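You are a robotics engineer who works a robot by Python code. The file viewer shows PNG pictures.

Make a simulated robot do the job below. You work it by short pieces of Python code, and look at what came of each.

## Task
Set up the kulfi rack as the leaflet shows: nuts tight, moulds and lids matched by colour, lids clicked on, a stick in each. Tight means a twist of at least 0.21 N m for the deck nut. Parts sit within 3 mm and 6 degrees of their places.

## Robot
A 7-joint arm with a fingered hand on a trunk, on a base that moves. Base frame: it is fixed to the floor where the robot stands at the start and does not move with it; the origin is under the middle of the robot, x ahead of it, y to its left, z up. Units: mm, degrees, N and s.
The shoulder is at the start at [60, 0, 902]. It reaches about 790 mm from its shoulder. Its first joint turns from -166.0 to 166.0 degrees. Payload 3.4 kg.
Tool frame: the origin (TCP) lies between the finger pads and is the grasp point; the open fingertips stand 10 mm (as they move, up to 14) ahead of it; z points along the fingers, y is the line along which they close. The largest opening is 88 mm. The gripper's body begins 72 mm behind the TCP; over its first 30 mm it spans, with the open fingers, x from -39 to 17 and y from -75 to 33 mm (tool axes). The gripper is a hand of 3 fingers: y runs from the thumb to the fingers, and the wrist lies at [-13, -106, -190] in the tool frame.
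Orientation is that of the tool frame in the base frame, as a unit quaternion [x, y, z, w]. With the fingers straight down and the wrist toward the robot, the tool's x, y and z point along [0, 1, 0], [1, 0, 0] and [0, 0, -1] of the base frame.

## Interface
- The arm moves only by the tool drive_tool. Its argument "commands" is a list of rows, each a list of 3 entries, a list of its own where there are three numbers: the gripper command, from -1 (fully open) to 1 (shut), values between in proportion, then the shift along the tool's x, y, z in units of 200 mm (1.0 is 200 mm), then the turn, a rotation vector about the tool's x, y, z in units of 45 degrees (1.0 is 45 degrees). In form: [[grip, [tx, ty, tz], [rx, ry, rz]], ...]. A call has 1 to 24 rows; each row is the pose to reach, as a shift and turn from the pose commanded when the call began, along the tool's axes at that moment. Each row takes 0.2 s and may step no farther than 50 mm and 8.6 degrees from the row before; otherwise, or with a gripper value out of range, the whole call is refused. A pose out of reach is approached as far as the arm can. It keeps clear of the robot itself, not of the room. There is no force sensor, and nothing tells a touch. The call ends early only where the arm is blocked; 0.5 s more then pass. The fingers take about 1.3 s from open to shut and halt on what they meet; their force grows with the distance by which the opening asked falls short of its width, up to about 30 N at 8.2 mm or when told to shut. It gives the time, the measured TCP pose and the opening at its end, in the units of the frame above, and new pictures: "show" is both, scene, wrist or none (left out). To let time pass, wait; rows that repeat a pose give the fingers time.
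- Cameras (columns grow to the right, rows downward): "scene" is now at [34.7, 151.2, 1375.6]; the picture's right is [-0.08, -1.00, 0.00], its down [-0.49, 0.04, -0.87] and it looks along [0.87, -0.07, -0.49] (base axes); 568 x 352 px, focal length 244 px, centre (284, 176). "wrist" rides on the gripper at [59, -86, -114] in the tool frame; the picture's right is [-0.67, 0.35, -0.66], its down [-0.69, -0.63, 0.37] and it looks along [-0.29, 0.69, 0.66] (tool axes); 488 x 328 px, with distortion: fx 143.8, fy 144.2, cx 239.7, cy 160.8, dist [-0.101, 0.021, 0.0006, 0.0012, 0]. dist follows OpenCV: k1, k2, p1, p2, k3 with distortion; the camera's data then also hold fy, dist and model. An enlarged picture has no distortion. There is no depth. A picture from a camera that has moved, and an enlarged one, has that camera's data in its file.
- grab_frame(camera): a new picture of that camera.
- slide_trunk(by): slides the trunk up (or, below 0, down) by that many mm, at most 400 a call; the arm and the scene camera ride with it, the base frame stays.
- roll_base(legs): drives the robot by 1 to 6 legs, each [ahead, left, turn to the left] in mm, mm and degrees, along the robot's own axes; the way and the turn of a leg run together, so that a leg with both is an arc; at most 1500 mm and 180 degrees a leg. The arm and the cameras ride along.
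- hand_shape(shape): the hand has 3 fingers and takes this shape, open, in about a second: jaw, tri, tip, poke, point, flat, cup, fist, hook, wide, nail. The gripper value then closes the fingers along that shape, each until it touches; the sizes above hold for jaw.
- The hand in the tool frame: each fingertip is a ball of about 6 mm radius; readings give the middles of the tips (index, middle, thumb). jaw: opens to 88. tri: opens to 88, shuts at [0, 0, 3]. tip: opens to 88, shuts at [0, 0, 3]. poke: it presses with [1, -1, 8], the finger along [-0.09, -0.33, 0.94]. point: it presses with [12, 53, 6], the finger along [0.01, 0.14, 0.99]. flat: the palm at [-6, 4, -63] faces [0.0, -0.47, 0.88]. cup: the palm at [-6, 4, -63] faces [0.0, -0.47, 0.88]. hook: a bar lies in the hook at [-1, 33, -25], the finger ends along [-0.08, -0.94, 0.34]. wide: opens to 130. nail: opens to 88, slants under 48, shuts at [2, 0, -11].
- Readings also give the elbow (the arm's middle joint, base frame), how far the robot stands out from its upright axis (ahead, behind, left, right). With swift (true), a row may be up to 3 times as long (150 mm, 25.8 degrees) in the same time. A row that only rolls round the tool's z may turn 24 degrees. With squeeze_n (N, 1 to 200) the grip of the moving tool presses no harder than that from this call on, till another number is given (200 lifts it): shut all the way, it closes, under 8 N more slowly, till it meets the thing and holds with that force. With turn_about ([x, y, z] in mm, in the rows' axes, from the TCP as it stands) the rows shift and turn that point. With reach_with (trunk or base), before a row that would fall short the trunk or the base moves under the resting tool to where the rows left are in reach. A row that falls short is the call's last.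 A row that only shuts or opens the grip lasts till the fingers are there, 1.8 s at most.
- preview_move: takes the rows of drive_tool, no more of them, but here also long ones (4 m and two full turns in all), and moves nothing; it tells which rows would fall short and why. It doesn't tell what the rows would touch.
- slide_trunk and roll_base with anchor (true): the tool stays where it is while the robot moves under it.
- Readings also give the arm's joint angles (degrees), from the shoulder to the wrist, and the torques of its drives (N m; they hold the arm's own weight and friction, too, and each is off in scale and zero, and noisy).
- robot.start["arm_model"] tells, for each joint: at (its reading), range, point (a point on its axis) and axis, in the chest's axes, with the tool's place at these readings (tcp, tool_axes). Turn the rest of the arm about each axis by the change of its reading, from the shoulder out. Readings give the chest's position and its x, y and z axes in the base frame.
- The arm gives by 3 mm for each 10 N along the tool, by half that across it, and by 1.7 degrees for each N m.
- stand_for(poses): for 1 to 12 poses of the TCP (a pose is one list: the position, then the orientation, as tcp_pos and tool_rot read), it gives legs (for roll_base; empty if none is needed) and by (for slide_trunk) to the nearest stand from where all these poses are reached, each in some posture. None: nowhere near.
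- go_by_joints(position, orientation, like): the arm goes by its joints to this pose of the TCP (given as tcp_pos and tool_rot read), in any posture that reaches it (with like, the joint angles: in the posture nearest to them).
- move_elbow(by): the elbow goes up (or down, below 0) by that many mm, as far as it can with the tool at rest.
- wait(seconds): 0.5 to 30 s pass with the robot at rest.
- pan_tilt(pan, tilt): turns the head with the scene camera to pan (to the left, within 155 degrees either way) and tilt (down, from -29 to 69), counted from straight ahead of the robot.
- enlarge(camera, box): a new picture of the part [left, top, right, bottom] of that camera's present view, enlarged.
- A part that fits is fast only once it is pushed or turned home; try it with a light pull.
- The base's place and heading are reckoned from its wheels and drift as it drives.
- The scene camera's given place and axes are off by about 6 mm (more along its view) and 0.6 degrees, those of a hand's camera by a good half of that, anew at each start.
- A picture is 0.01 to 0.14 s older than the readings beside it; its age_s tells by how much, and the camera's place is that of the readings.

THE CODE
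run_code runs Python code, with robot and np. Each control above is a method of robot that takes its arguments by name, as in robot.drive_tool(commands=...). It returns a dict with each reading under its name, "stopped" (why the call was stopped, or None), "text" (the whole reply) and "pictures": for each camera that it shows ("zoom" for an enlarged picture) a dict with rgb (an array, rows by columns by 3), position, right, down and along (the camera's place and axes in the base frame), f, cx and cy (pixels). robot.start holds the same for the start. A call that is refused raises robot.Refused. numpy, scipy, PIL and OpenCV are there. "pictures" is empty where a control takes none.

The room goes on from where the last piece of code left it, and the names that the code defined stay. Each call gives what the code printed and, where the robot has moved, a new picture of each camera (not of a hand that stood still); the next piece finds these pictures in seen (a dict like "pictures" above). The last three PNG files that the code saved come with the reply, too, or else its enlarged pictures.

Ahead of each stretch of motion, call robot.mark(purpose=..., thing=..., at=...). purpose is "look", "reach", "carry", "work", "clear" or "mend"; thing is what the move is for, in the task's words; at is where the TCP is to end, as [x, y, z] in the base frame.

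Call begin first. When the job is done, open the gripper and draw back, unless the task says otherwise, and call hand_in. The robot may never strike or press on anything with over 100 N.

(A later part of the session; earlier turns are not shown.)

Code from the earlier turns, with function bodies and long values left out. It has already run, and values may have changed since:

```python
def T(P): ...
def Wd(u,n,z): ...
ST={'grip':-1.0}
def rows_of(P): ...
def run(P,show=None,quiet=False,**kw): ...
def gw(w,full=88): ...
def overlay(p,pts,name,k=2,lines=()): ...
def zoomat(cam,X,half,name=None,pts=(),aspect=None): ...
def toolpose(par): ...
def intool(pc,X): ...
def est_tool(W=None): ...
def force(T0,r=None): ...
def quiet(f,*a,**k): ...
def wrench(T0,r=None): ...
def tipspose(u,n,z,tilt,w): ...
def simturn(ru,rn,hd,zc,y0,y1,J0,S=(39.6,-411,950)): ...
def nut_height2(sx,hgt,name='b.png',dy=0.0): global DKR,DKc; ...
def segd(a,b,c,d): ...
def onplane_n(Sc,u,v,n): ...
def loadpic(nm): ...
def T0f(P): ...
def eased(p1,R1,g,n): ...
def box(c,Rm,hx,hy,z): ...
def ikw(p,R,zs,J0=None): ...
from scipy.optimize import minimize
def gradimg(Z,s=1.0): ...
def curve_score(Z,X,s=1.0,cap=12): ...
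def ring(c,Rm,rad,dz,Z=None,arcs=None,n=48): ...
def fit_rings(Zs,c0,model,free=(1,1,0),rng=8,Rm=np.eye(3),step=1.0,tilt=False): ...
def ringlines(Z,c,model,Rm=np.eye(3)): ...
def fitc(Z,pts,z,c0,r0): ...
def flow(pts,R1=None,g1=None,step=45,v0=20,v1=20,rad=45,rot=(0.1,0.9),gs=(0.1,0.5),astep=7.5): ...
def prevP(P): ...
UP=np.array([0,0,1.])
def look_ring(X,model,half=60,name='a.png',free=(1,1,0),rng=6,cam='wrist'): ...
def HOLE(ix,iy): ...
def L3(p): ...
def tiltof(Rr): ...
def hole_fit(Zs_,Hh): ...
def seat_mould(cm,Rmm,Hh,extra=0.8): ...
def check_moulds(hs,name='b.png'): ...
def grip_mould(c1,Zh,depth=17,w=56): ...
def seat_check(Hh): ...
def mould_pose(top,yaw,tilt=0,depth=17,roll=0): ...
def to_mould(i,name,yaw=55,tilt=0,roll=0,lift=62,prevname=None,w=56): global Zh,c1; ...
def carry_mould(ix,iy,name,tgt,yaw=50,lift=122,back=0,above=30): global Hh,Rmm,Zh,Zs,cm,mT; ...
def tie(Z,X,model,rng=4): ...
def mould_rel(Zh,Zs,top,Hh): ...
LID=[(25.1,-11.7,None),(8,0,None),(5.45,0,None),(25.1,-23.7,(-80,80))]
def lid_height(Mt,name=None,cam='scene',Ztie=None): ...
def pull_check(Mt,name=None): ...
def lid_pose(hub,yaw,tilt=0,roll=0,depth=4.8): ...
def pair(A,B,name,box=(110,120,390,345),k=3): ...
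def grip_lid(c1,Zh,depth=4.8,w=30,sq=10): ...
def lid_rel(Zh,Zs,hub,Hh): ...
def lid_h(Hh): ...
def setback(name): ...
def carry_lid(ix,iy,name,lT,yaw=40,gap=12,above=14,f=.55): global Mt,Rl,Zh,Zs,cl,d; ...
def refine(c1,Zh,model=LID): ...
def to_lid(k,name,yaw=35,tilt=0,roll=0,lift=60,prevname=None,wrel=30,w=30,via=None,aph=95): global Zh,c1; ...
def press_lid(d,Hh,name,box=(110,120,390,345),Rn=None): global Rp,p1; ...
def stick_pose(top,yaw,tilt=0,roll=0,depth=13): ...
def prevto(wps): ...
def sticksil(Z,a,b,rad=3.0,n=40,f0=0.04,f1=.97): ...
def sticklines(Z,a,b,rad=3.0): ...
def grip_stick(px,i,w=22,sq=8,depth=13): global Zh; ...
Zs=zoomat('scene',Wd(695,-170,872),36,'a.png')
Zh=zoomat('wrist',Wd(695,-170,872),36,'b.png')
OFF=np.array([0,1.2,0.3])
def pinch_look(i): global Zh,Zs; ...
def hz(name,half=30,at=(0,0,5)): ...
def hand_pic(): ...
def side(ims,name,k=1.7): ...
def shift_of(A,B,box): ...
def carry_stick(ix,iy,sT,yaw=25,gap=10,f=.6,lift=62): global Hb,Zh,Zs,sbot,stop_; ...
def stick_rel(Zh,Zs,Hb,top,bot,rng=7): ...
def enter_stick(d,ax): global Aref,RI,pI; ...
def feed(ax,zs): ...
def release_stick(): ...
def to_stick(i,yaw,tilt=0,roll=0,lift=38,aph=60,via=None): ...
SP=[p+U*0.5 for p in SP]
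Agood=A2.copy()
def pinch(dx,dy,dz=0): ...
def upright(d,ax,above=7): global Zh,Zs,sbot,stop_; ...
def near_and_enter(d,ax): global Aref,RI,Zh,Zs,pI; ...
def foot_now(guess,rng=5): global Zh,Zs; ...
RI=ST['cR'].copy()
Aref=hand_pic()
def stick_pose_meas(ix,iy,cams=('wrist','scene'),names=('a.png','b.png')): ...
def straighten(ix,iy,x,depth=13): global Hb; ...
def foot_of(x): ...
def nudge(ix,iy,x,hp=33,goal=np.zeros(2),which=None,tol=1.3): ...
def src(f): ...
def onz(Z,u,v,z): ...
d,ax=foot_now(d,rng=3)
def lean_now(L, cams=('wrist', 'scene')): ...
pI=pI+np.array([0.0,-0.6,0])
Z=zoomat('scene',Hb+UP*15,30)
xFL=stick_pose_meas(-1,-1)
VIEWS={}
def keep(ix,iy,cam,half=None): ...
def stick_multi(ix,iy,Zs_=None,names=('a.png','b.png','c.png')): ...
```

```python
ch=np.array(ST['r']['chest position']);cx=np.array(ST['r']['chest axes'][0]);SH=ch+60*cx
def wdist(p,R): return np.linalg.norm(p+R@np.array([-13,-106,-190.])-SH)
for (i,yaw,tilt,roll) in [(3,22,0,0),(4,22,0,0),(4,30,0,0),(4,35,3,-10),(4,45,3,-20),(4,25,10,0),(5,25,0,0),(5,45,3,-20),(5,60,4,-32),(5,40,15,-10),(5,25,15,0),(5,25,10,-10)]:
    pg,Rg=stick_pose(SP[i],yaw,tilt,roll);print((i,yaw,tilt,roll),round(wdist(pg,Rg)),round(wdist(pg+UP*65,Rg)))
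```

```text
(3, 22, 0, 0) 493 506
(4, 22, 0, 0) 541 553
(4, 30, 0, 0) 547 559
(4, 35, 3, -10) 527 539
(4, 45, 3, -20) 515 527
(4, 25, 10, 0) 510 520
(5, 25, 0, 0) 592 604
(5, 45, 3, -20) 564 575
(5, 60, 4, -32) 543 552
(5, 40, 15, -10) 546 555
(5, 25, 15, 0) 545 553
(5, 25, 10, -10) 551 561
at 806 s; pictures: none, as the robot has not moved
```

```python
SP[4]=SP[4]+Wd(-1.0,-3.5,0)-Wd(0,0,0);SP[5]=SP[5]+Wd(-1.0,-3.5,0)-Wd(0,0,0)
ok=to_stick(4,32,3,-8);print(ok)
keep(0,-1,'scene');keep(1,-1,'scene');keep(-1,-1,'scene')
overlay(Zh,[],'c.png')
```

```text
t 809.2 tcp [847.8, 38.5, 998.9] tab [ 563.63 -410.7   998.9 ] w 16.8 stop None J [-163.1, -66.8, -115.8, 58.0, -67.3, 43.0, 4.2]
["joints allow a turn about the tool's z of: [30.0, -10.0]"]
[[-0.6, 14.3, 4.3], [-7.0, -3.2, -40.3], [1.4, -16.3, 2.8]] [ 2.15 -0.04  1.08] [ 763.63  -26.1  1206.3 ]
[-1.69 -2.97  1.82]
True
(0, -1) scene [ 0.3 -0.   0. ] 0.59
(1, -1) scene [0.3 1.  0. ] 0.66
(-1, -1) scene [2.6 5.  0. ] 0.12
at 809 s; pictures: scene, wrist, a.png, b.png, c.png
```

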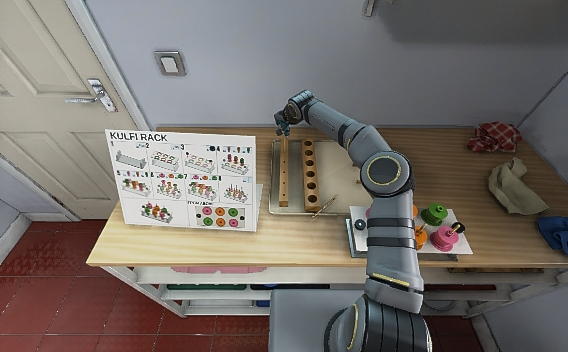

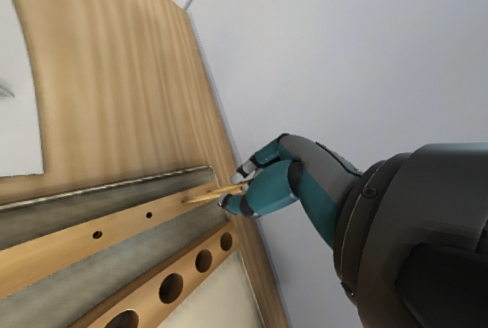

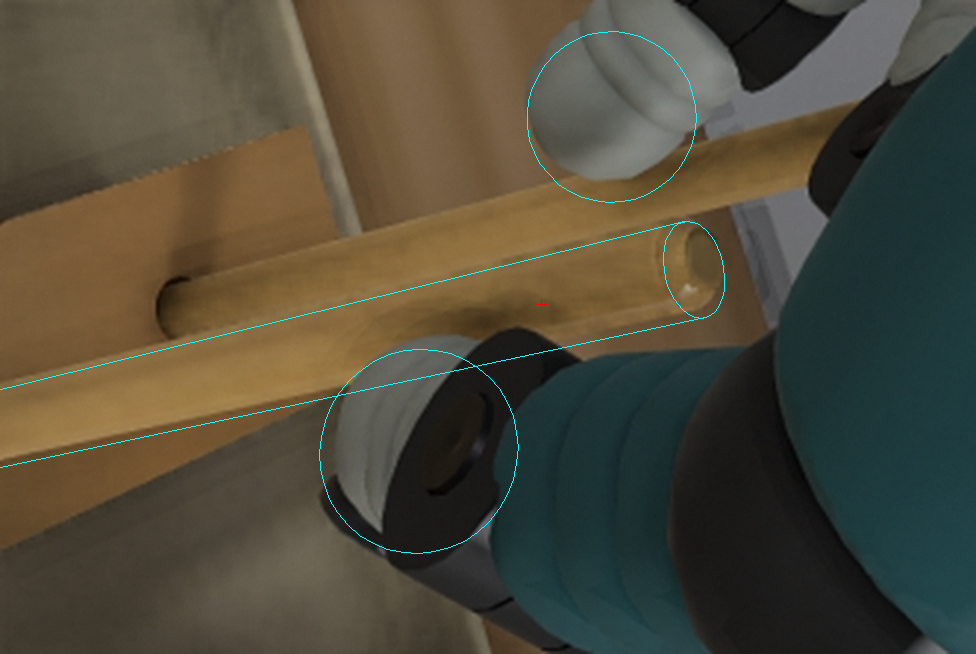

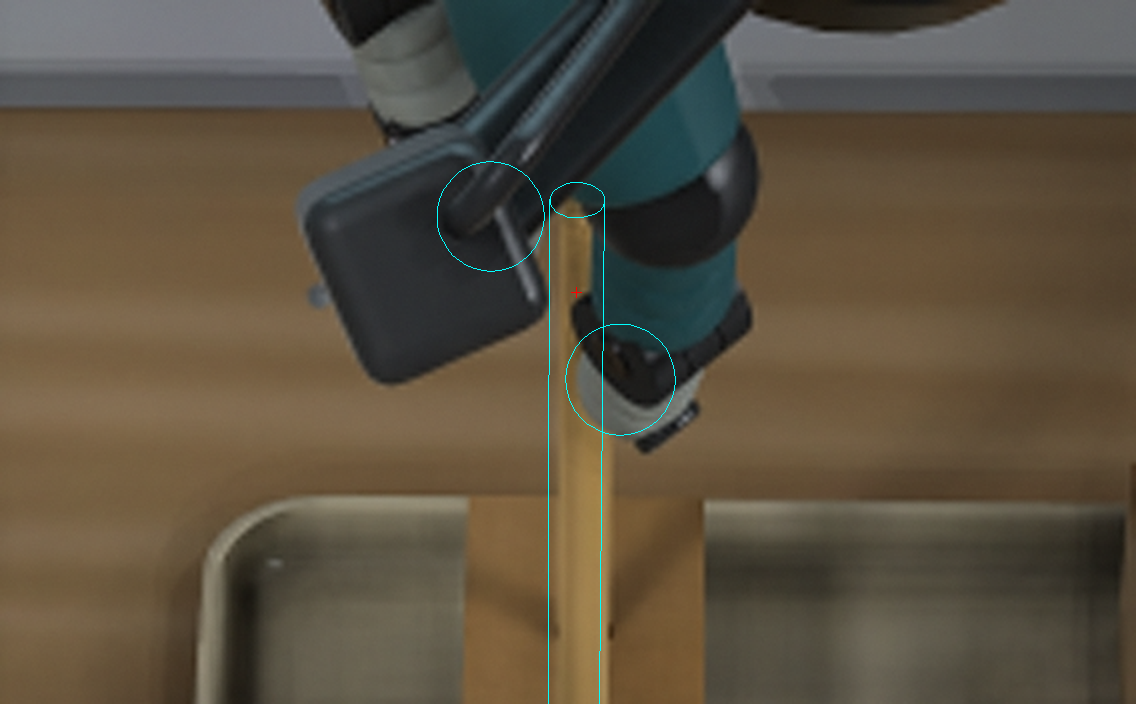

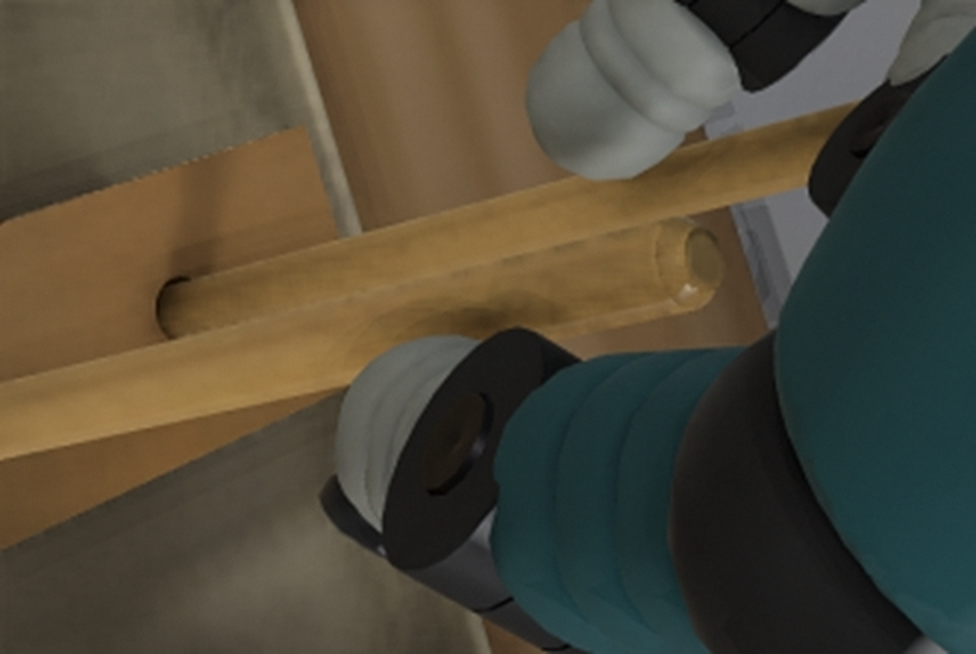

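```python
for z in (1008.3,1009.3,1010.3):
    X=onz(Zh,698,263,z);print(z,intool(Zh,X-UP*13).round(2),T(X).round(1))
print(ST['cp']-ST['p'],ST['cp']-toolpose(Zh['raw'][2])[0])
print(robot.preview_move(commands=rows_of([(ST['cp']+ST['cR']@np.array([-1.4,-1.5,0]),ST['cR'],0),(ST['cp']+UP*65,ST['cR'],0)]))['text'])
VIEWS[(-1,-1)].pop()
xFM=stick_multi(0,-1,names=('a.png',));xFR=stick_multi(1,-1,names=('b.png',))
```

```text
1008.3 [-2.3  -1.62  2.85] [ 566.4 -411.5 1008.3]
1009.3 [-1.61 -2.54  1.69] [ 566.3 -410.2 1009.3]
1010.3 [-0.92 -3.46  0.53] [ 566.1 -408.9 1010.3]
[2.09 0.27 0.57] [ 2.21 -0.35  1.59]
every row is in reach
fingertips at the last pose, as now bent (base frame): [[845.0, 53.0, 1061.0], [853.0, 34.0, 1104.0], [855.0, 24.0, 1061.0]]
(0, -1) at hub [0.1 0.7] top [0.1 1.8] height 39.6 lean [0.1 1.8] foot [-0.  -2.5] score 0.93
(1, -1) at hub [ 0.6 -0.2] top [-0.1  0.1] height 39.5 lean [-1.   0.4] foot [ 2.4 -1. ] score 0.92
at 809 s; pictures: scene, wrist, a.png, b.png
```

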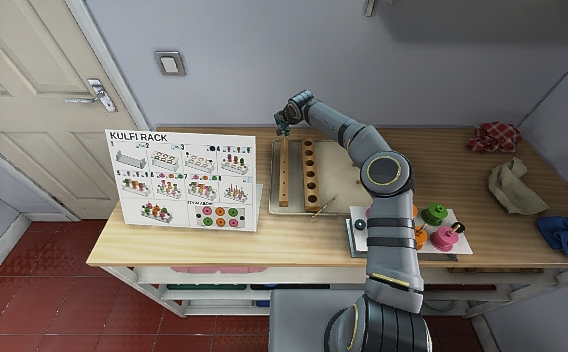

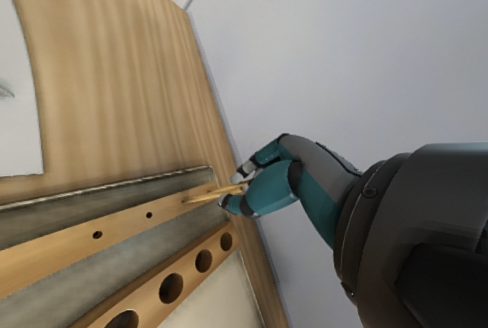

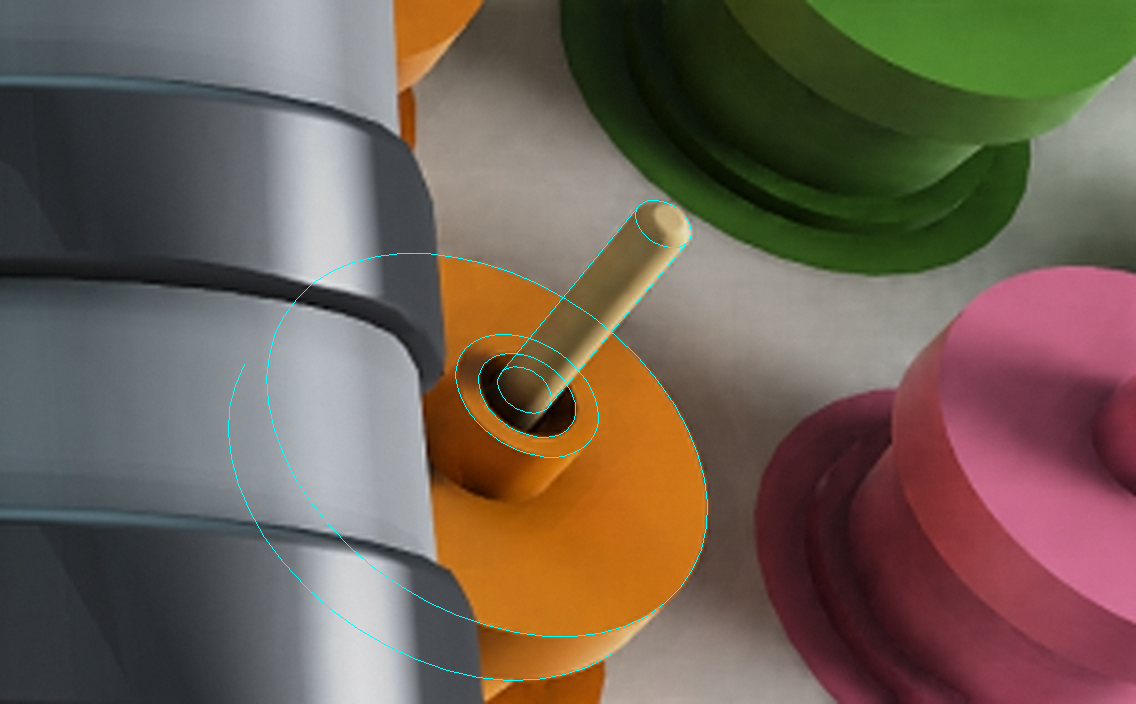

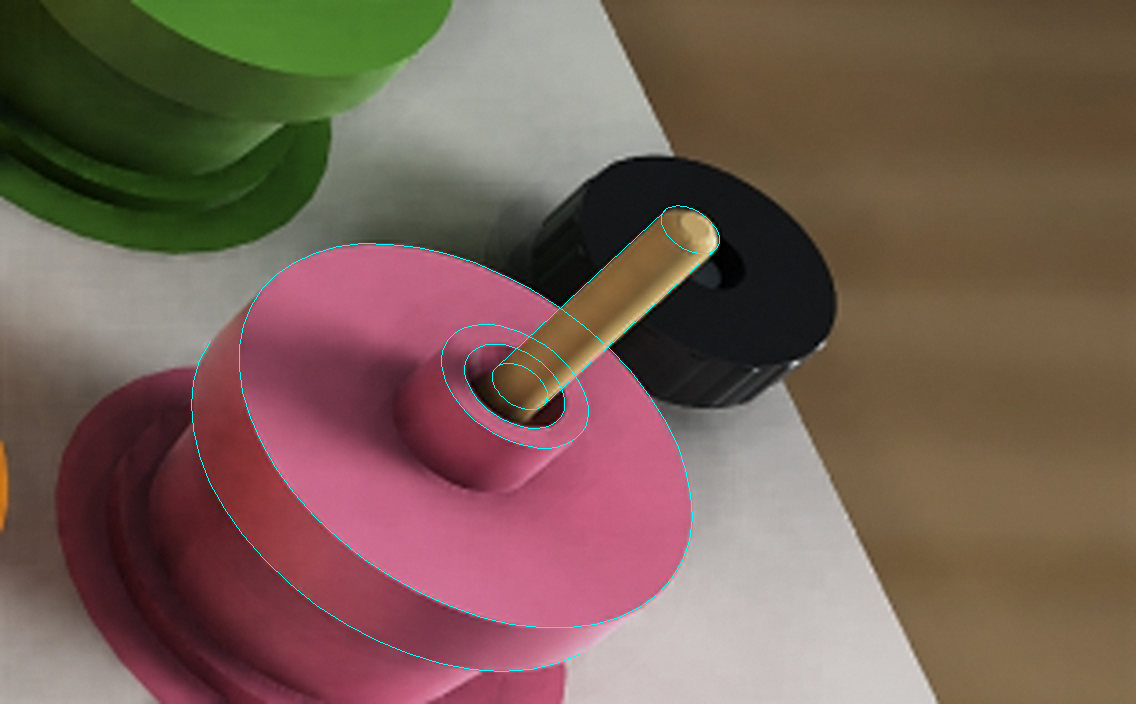

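```python
p1=ST['cp']+ST['cR']@np.array([-1.5,-1.4,-0.5])
run([(p1,ST['cR'],gw(13))]);print(ST['r']['fingertips'],ST['cp']-ST['p'])
SP[4]=onz(Zh,698,263,1009.3)
pinch_look(4)
```

```text
t 810.7 tcp [850.2, 37.9, 998.3] tab [ 566.1  -410.58  998.3 ] w 13.0 stop None J [-162.4, -66.4, -115.6, 58.7, -67.2, 43.0, 4.1]
["joints allow a turn about the tool's z of: [30.0, -20.0]"]
[[-0.8, 11.5, 3.5], [-7.0, -3.2, -40.3], [-0.2, -13.4, 2.9]] [1.53 0.04 1.8 ]
[ 0.2  -0.3   1.32]
at 811 s; pictures: scene, wrist, a.png, b.png
```

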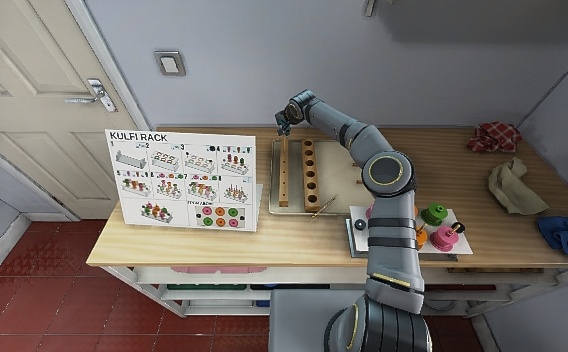

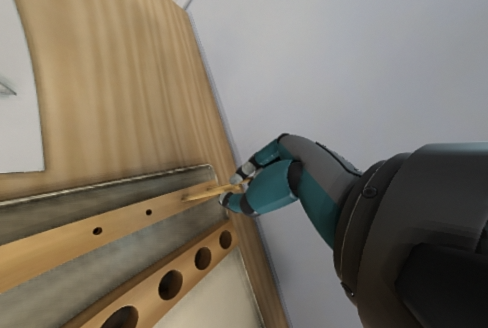

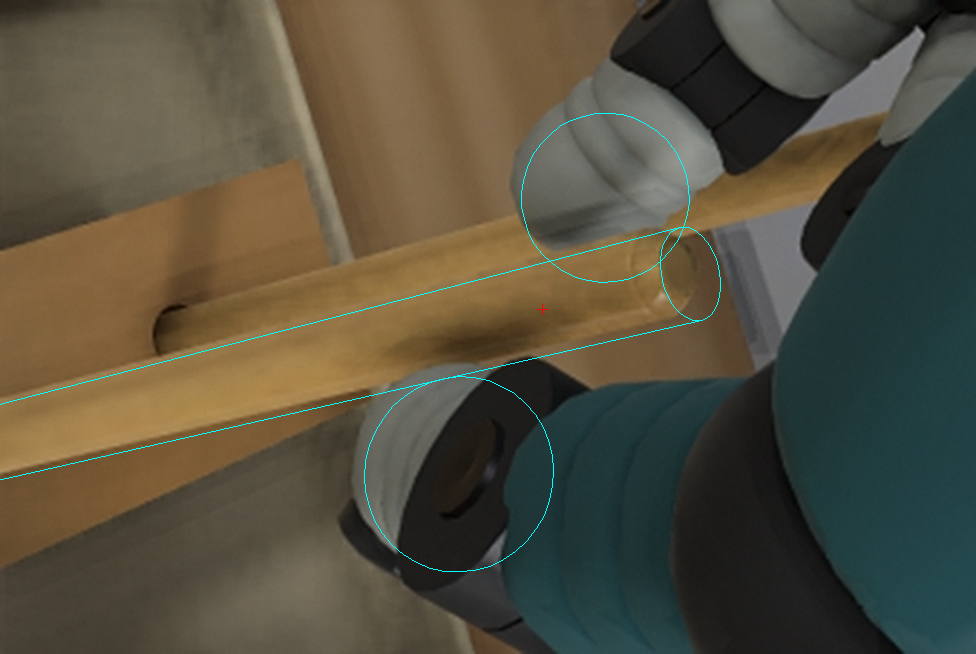

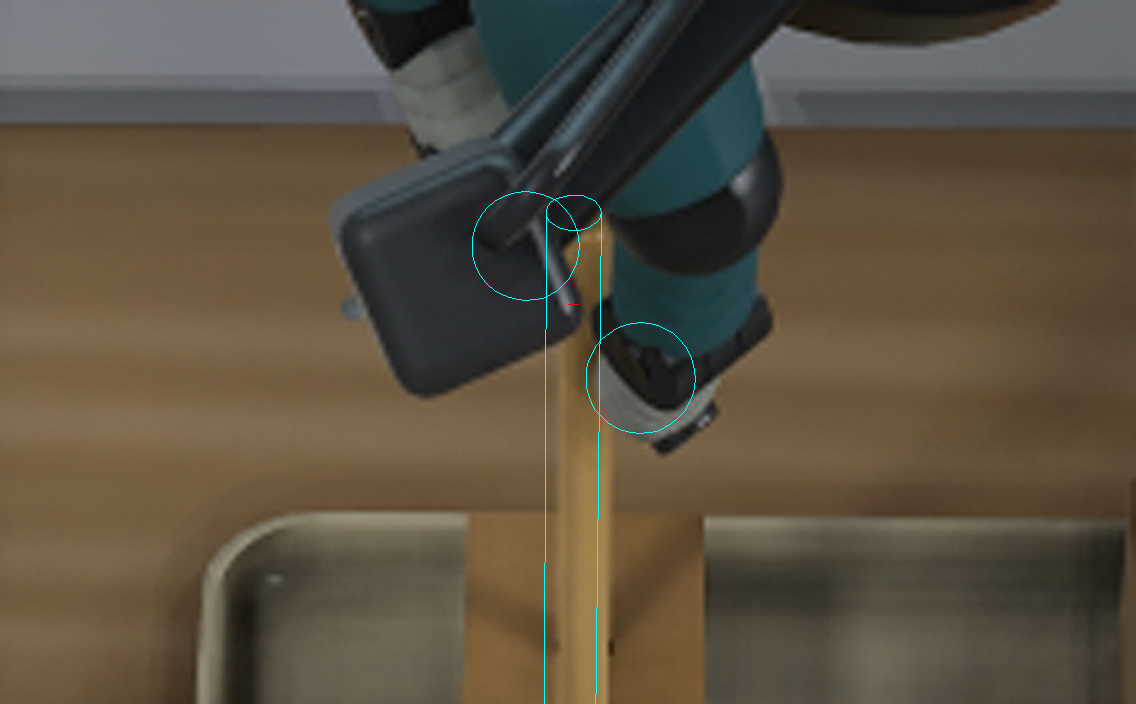

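```python
def pinch2(dx=0,dy=0,dz=0):
    p1=ST['cp']+ST['cR']@np.array([dx,dy,dz])
    run([(p1,ST['cR'],gw(2.5))],squeeze_n=4,quiet=True);print(ST['r']['grip_width'],ST['r']['fingertips'])
    g=ST['grip'];p0=ST['cp'].copy();B0=hand_pic()
    robot.mark(purpose='carry',thing='stick',at=L3(p0+UP*20))
    run([(p0+UP*8,ST['cR'],g),(p0+UP*20,ST['cR'],g)],quiet=True);B1=hand_pic();print(ST['r']['fingertips'])
    print('vs good',shift_of(Agood,B0,(322,100,362,136)),shift_of(Agood,B1,(322,100,362,136)))
    side([Agood,B0,B1],'a.png',1.2)
pinch2()
```

```text
3.1 [[0.7, 5.9, 4.0], [-7.4, -2.8, -43.1], [-1.0, -8.9, 3.5]]
[[0.8, 6.2, 4.5], [-6.8, -3.2, -43.6], [0.0, -8.0, 2.4]]
vs good (np.int64(0), np.int64(14), 0.37) (np.int64(-13), np.int64(15), 0.27)
at 813 s; pictures: scene, wrist, a.png
```

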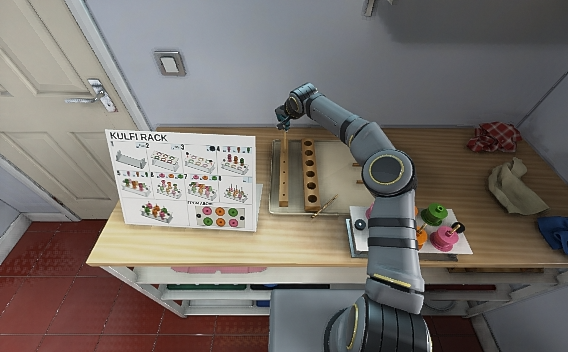

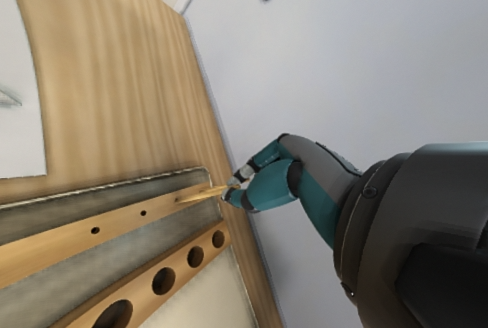

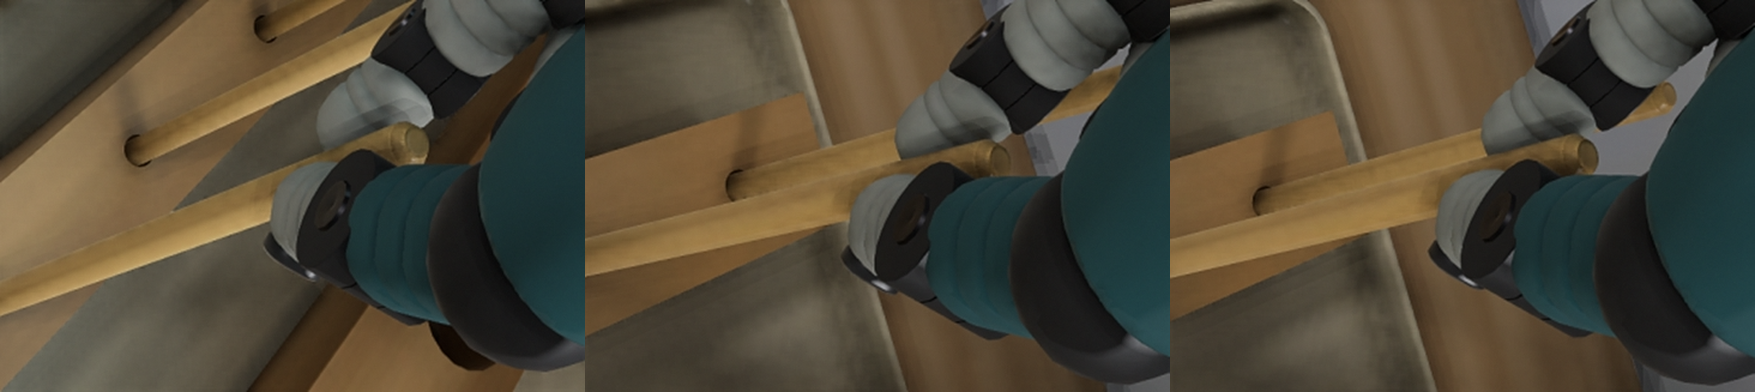

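```python
sT=np.array([0.3,-0.8,3.])+ST['cR'].T@UP*13.5;print(sT)
def foot_now(guess,rng=5):
    global Zh,Zs
    Zh=zoomat('wrist',Hb+UP*5,40);Zs=zoomat('scene',Hb+UP*10,24)
    pe,Re=est_tool(Zh['raw'][2]);top=pe+Re@sT
    return stick_rel(Zh,Zs,Hb,top,Hb-guess,rng=rng)
ok=carry_stick(1,1,sT,yaw=25,lift=45)
if ok: d,ax=stick_rel(Zh,Zs,Hb,stop_,sbot,rng=10)
```

```text
[ -1.58  -0.09 -10.35]
t 818.0 tcp [1215.9, -343.9, 1128.1] tab [ 998.69 -106.65 1128.1 ] w 1.8 stop None J [-63.2, -67.5, -71.3, 98.8, -46.0, 67.3, -40.1]
["joints allow a turn about the tool's z of: [220.0, -80.0]"]
[[0.8, 6.2, 4.5], [-6.7, -3.1, -42.7], [-0.5, -10.2, 3.2]] [ 0.77  1.55 -0.65] [ 949.27  292.32 1222.5 ]
tie [ 2.52 -1.31  0.  ] [ 1.86 -0.77  0.  ] 0.79 0.77 foot moved [-0.21  3.35 -1.55] score 0.86 lean [ 0.08 -1.33] hub - foot [ 4.02 -4.73 -9.56]
at 818 s; pictures: scene, wrist, a.png, b.png
```

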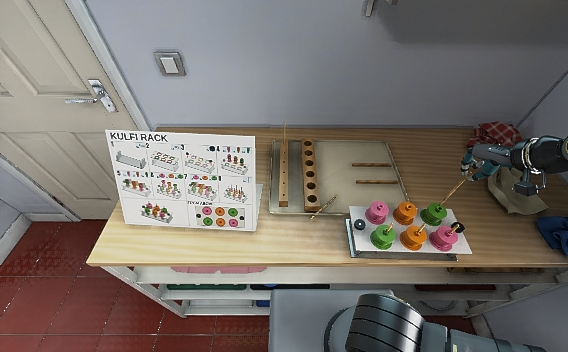

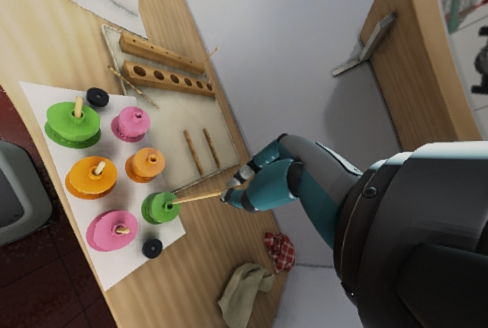

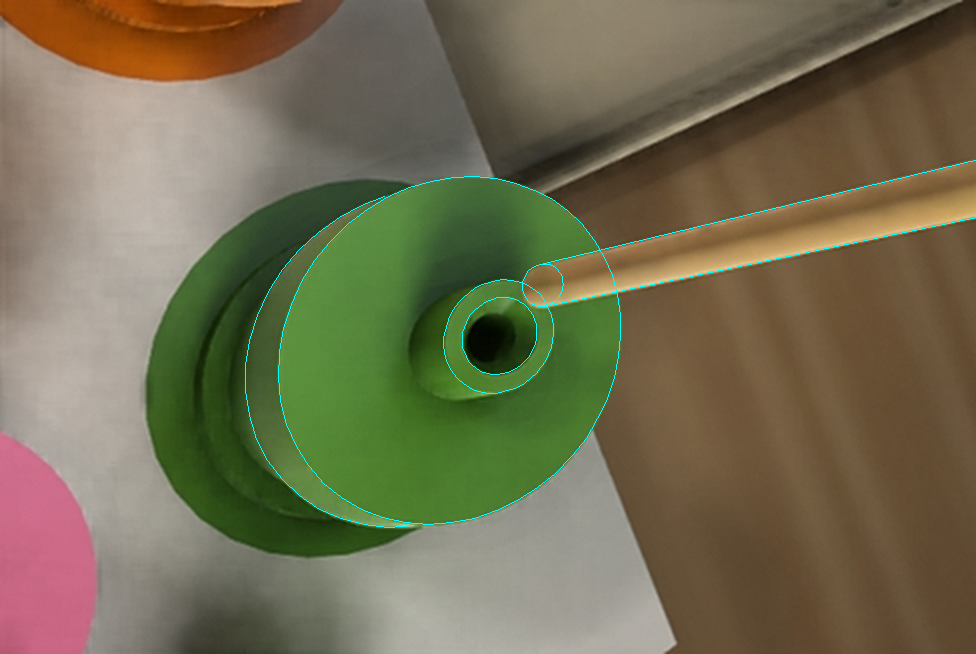

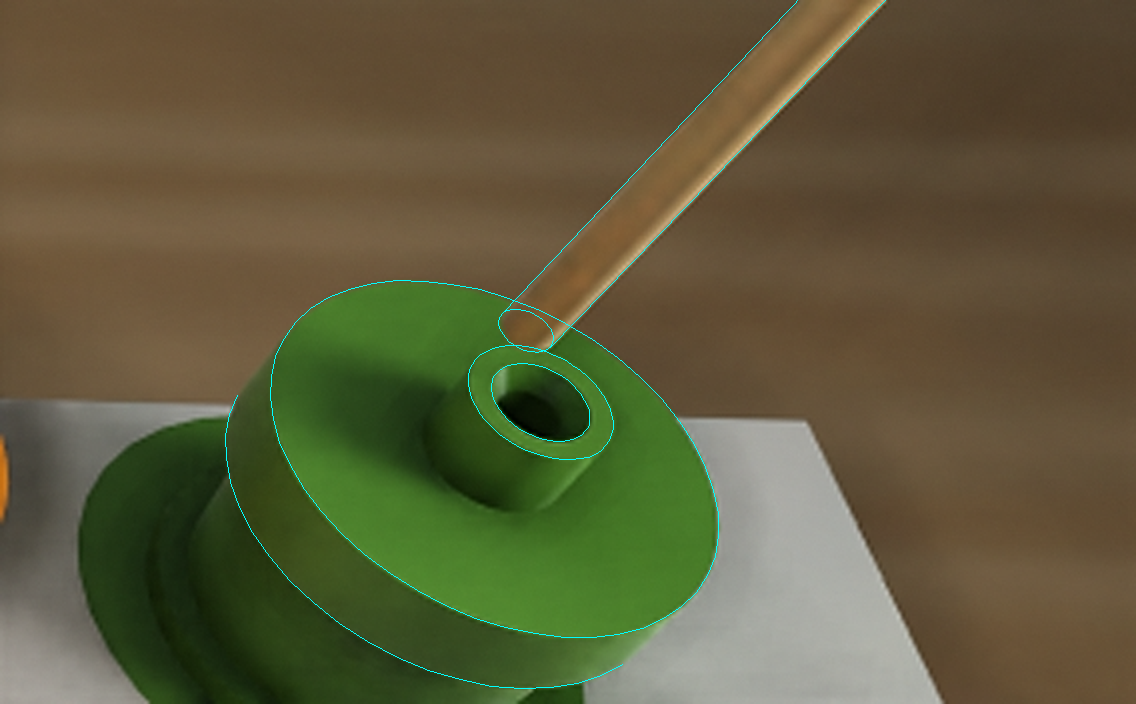

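```python
sh=near_and_enter(d,ax);print(ST['r']['fingertips'],ST['r']['grip_width'])
```

```text
tie [ 2.4  -1.54  0.  ] [ 1.82 -0.81  0.  ] 0.71 0.7 foot moved [1.5  0.31 0.89] score 0.77 lean [-0.52 -1.46] hub - foot [ 0.9  -1.84 -5.89]
top shift (np.int64(0), np.int64(0), 1.0)
[[0.9, 6.9, 2.8], [-6.7, -3.1, -42.7], [0.0, -9.3, 3.1]] 2.6
at 820 s; pictures: scene, wrist, a.png, b.png, c.png
```

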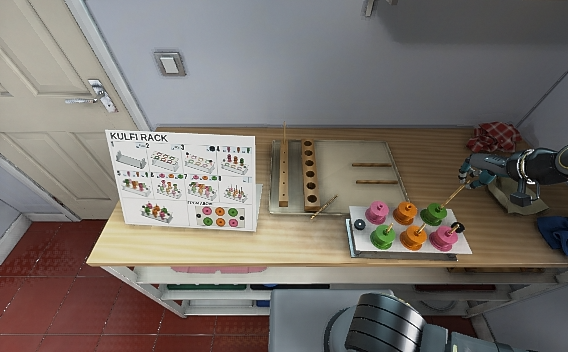

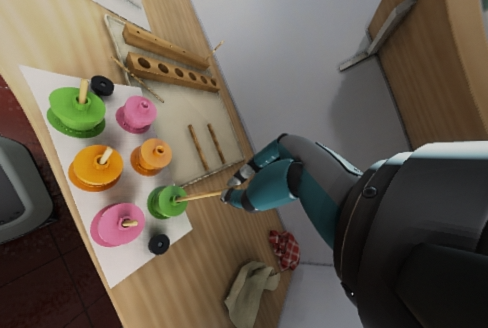

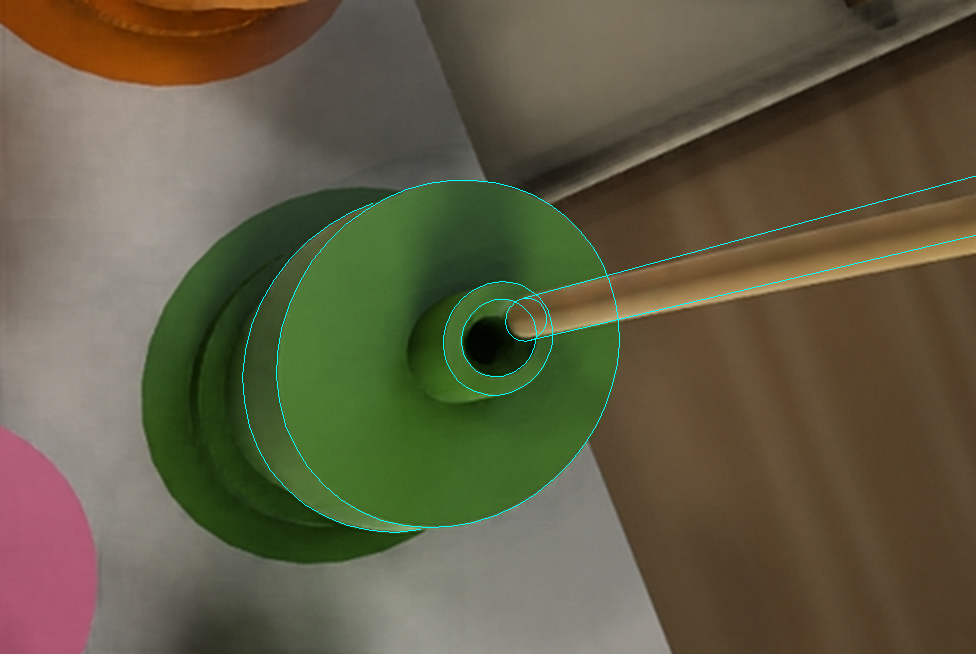

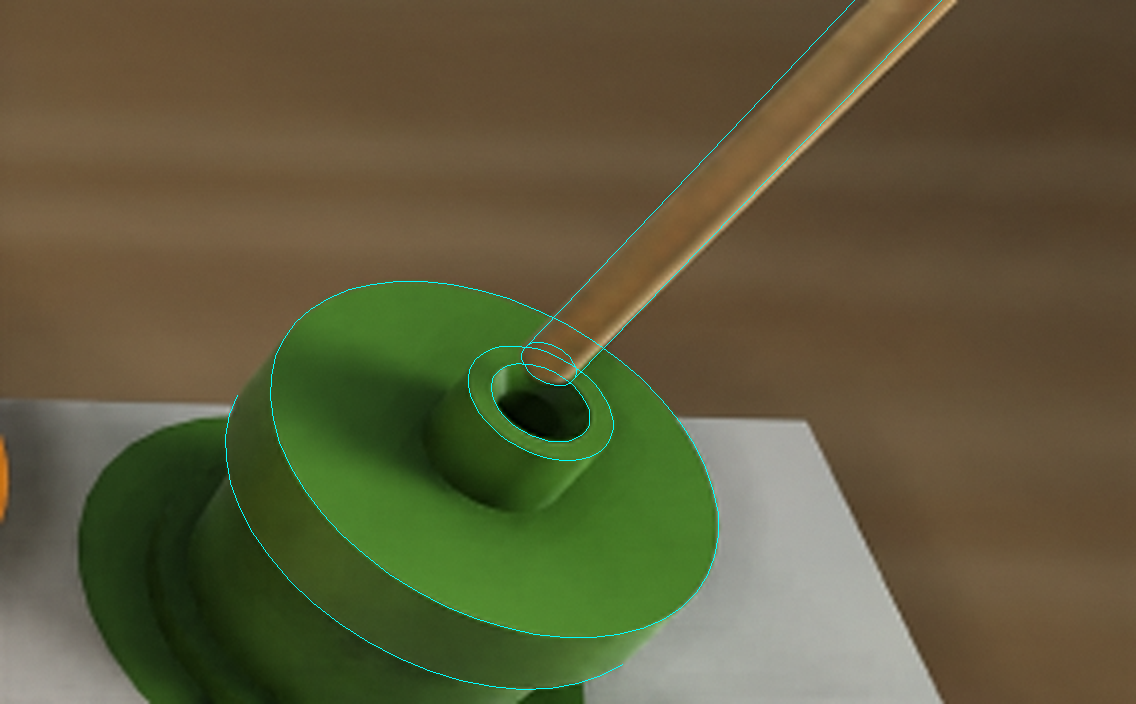

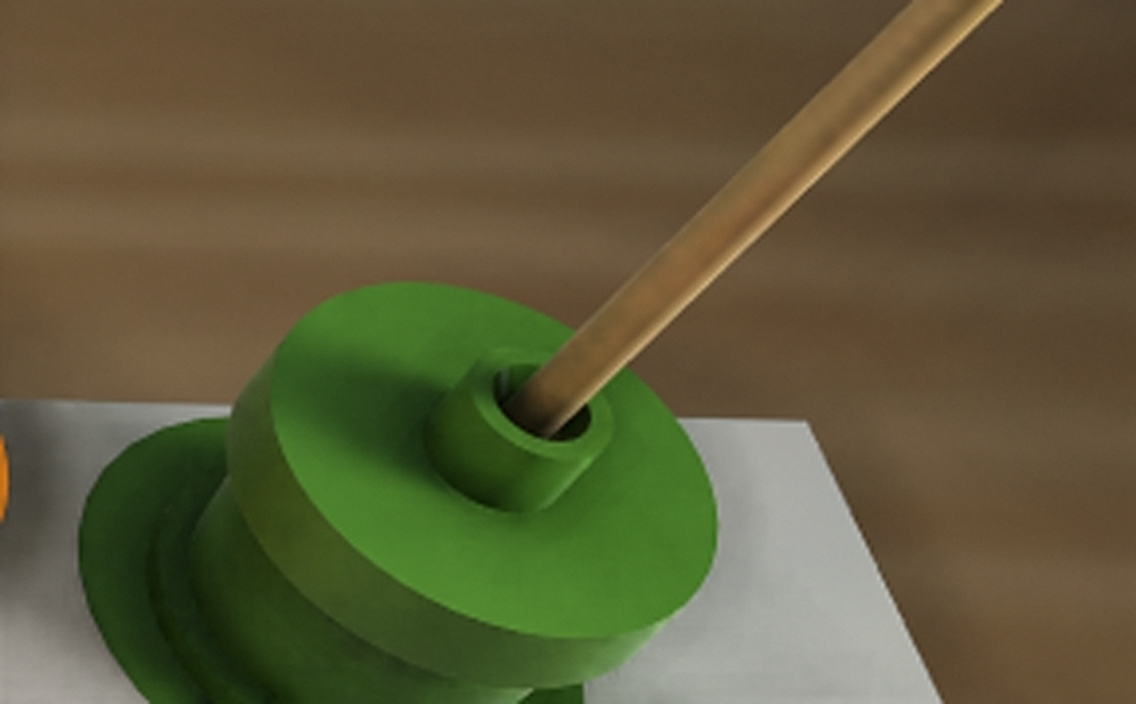

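```python
pe,Re=est_tool();tp=pe+Re@sT;dl=tie(zoomat('wrist',Hb+UP*5,40),Hb,LID,3)[1]
off=tp-dl-Hb;print('top rel hub',off)
g=ST['grip'];p0=ST['cp'].copy();cor=-off*[1,1,0]
pI=p0+cor+UP*14
run([(p0+cor*f-UP*(z-14),RI,g) for z,f in((22,.35),(36,.7),(52,.92),(66,1),(74,1))],quiet=True)
print(shift_of(Aref,hand_pic(),(318,100,360,136)),ST['r']['fingertips'])
xl=lean_now(40)
```

```text
top rel hub [  1.69  -4.28 129.72]
(np.int64(-2), np.int64(3), 0.71) [[0.9, 5.8, 4.1], [-7.1, -3.2, -43.9], [2.0, -9.0, 2.1]]
at hub [-0.68  0.12] up [-0.63  0.18] lean [0.1 0.1] score 0.87
at 822 s; pictures: scene, wrist, a.png, b.png
```

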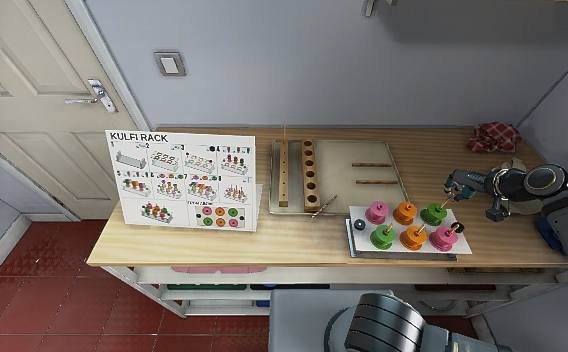

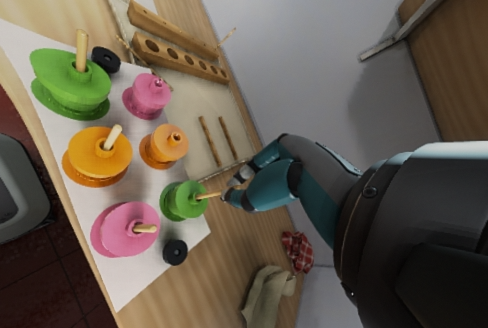

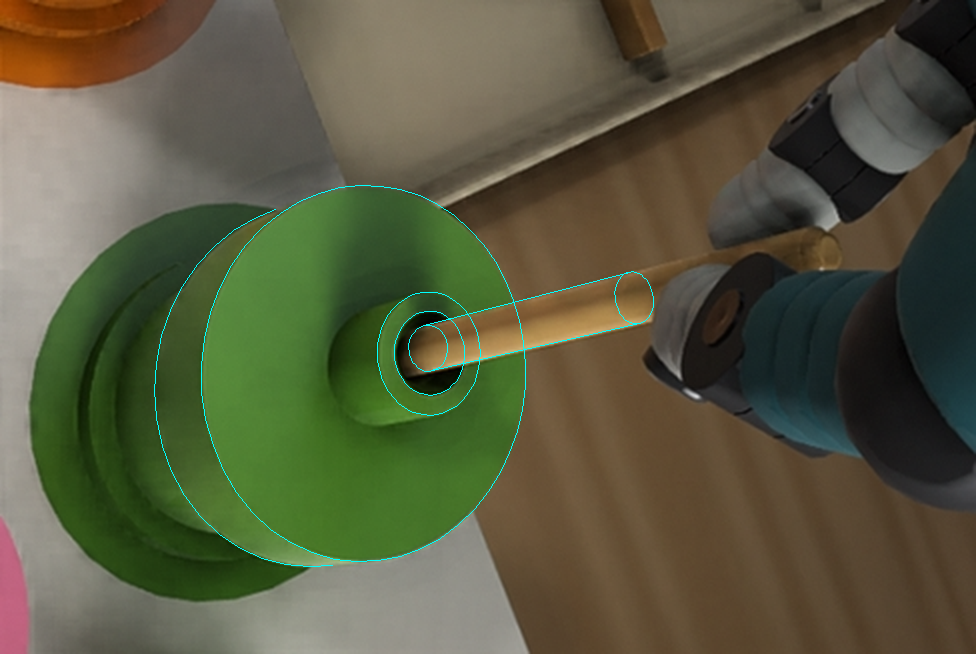

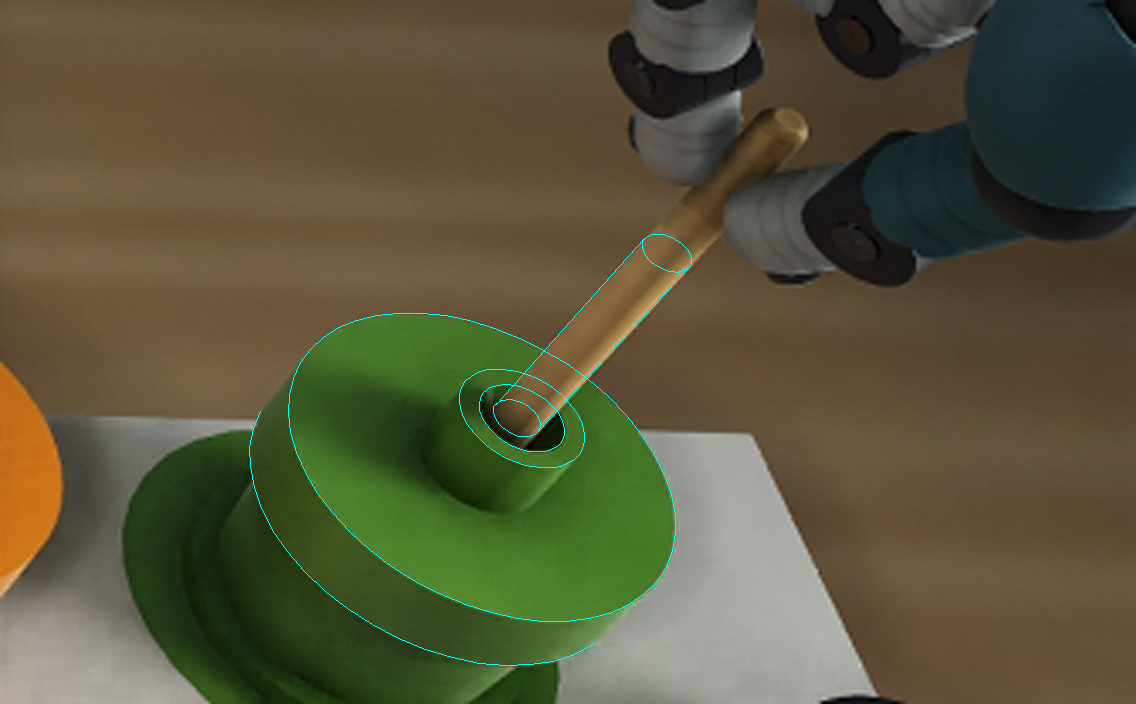

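```python
pI=pI+np.array([0.5,0,0])
sh=feed(np.array([0,0,1.]),[85,95,102,105])
xl=lean_now(17)
Z=zoomat('scene',Hb+UP*15,30);overlay(Z,[],'c.png',lines=sticklines(Z,Hb+UP*38,Hb))
```

```text
105 top shift (np.int64(-3), np.int64(4), 0.75) [1219.9, -344.4, 1014.0] [[0.9, 5.8, 4.1], [-7.5, -2.7, -41.5], [0.4, -8.7, 3.0]]
at hub [-0.19  0.23] up [-0.39 -0.2 ] lean [-0.7 -1.5] score 0.77
at 823 s; pictures: scene, wrist, a.png, b.png, c.png
```

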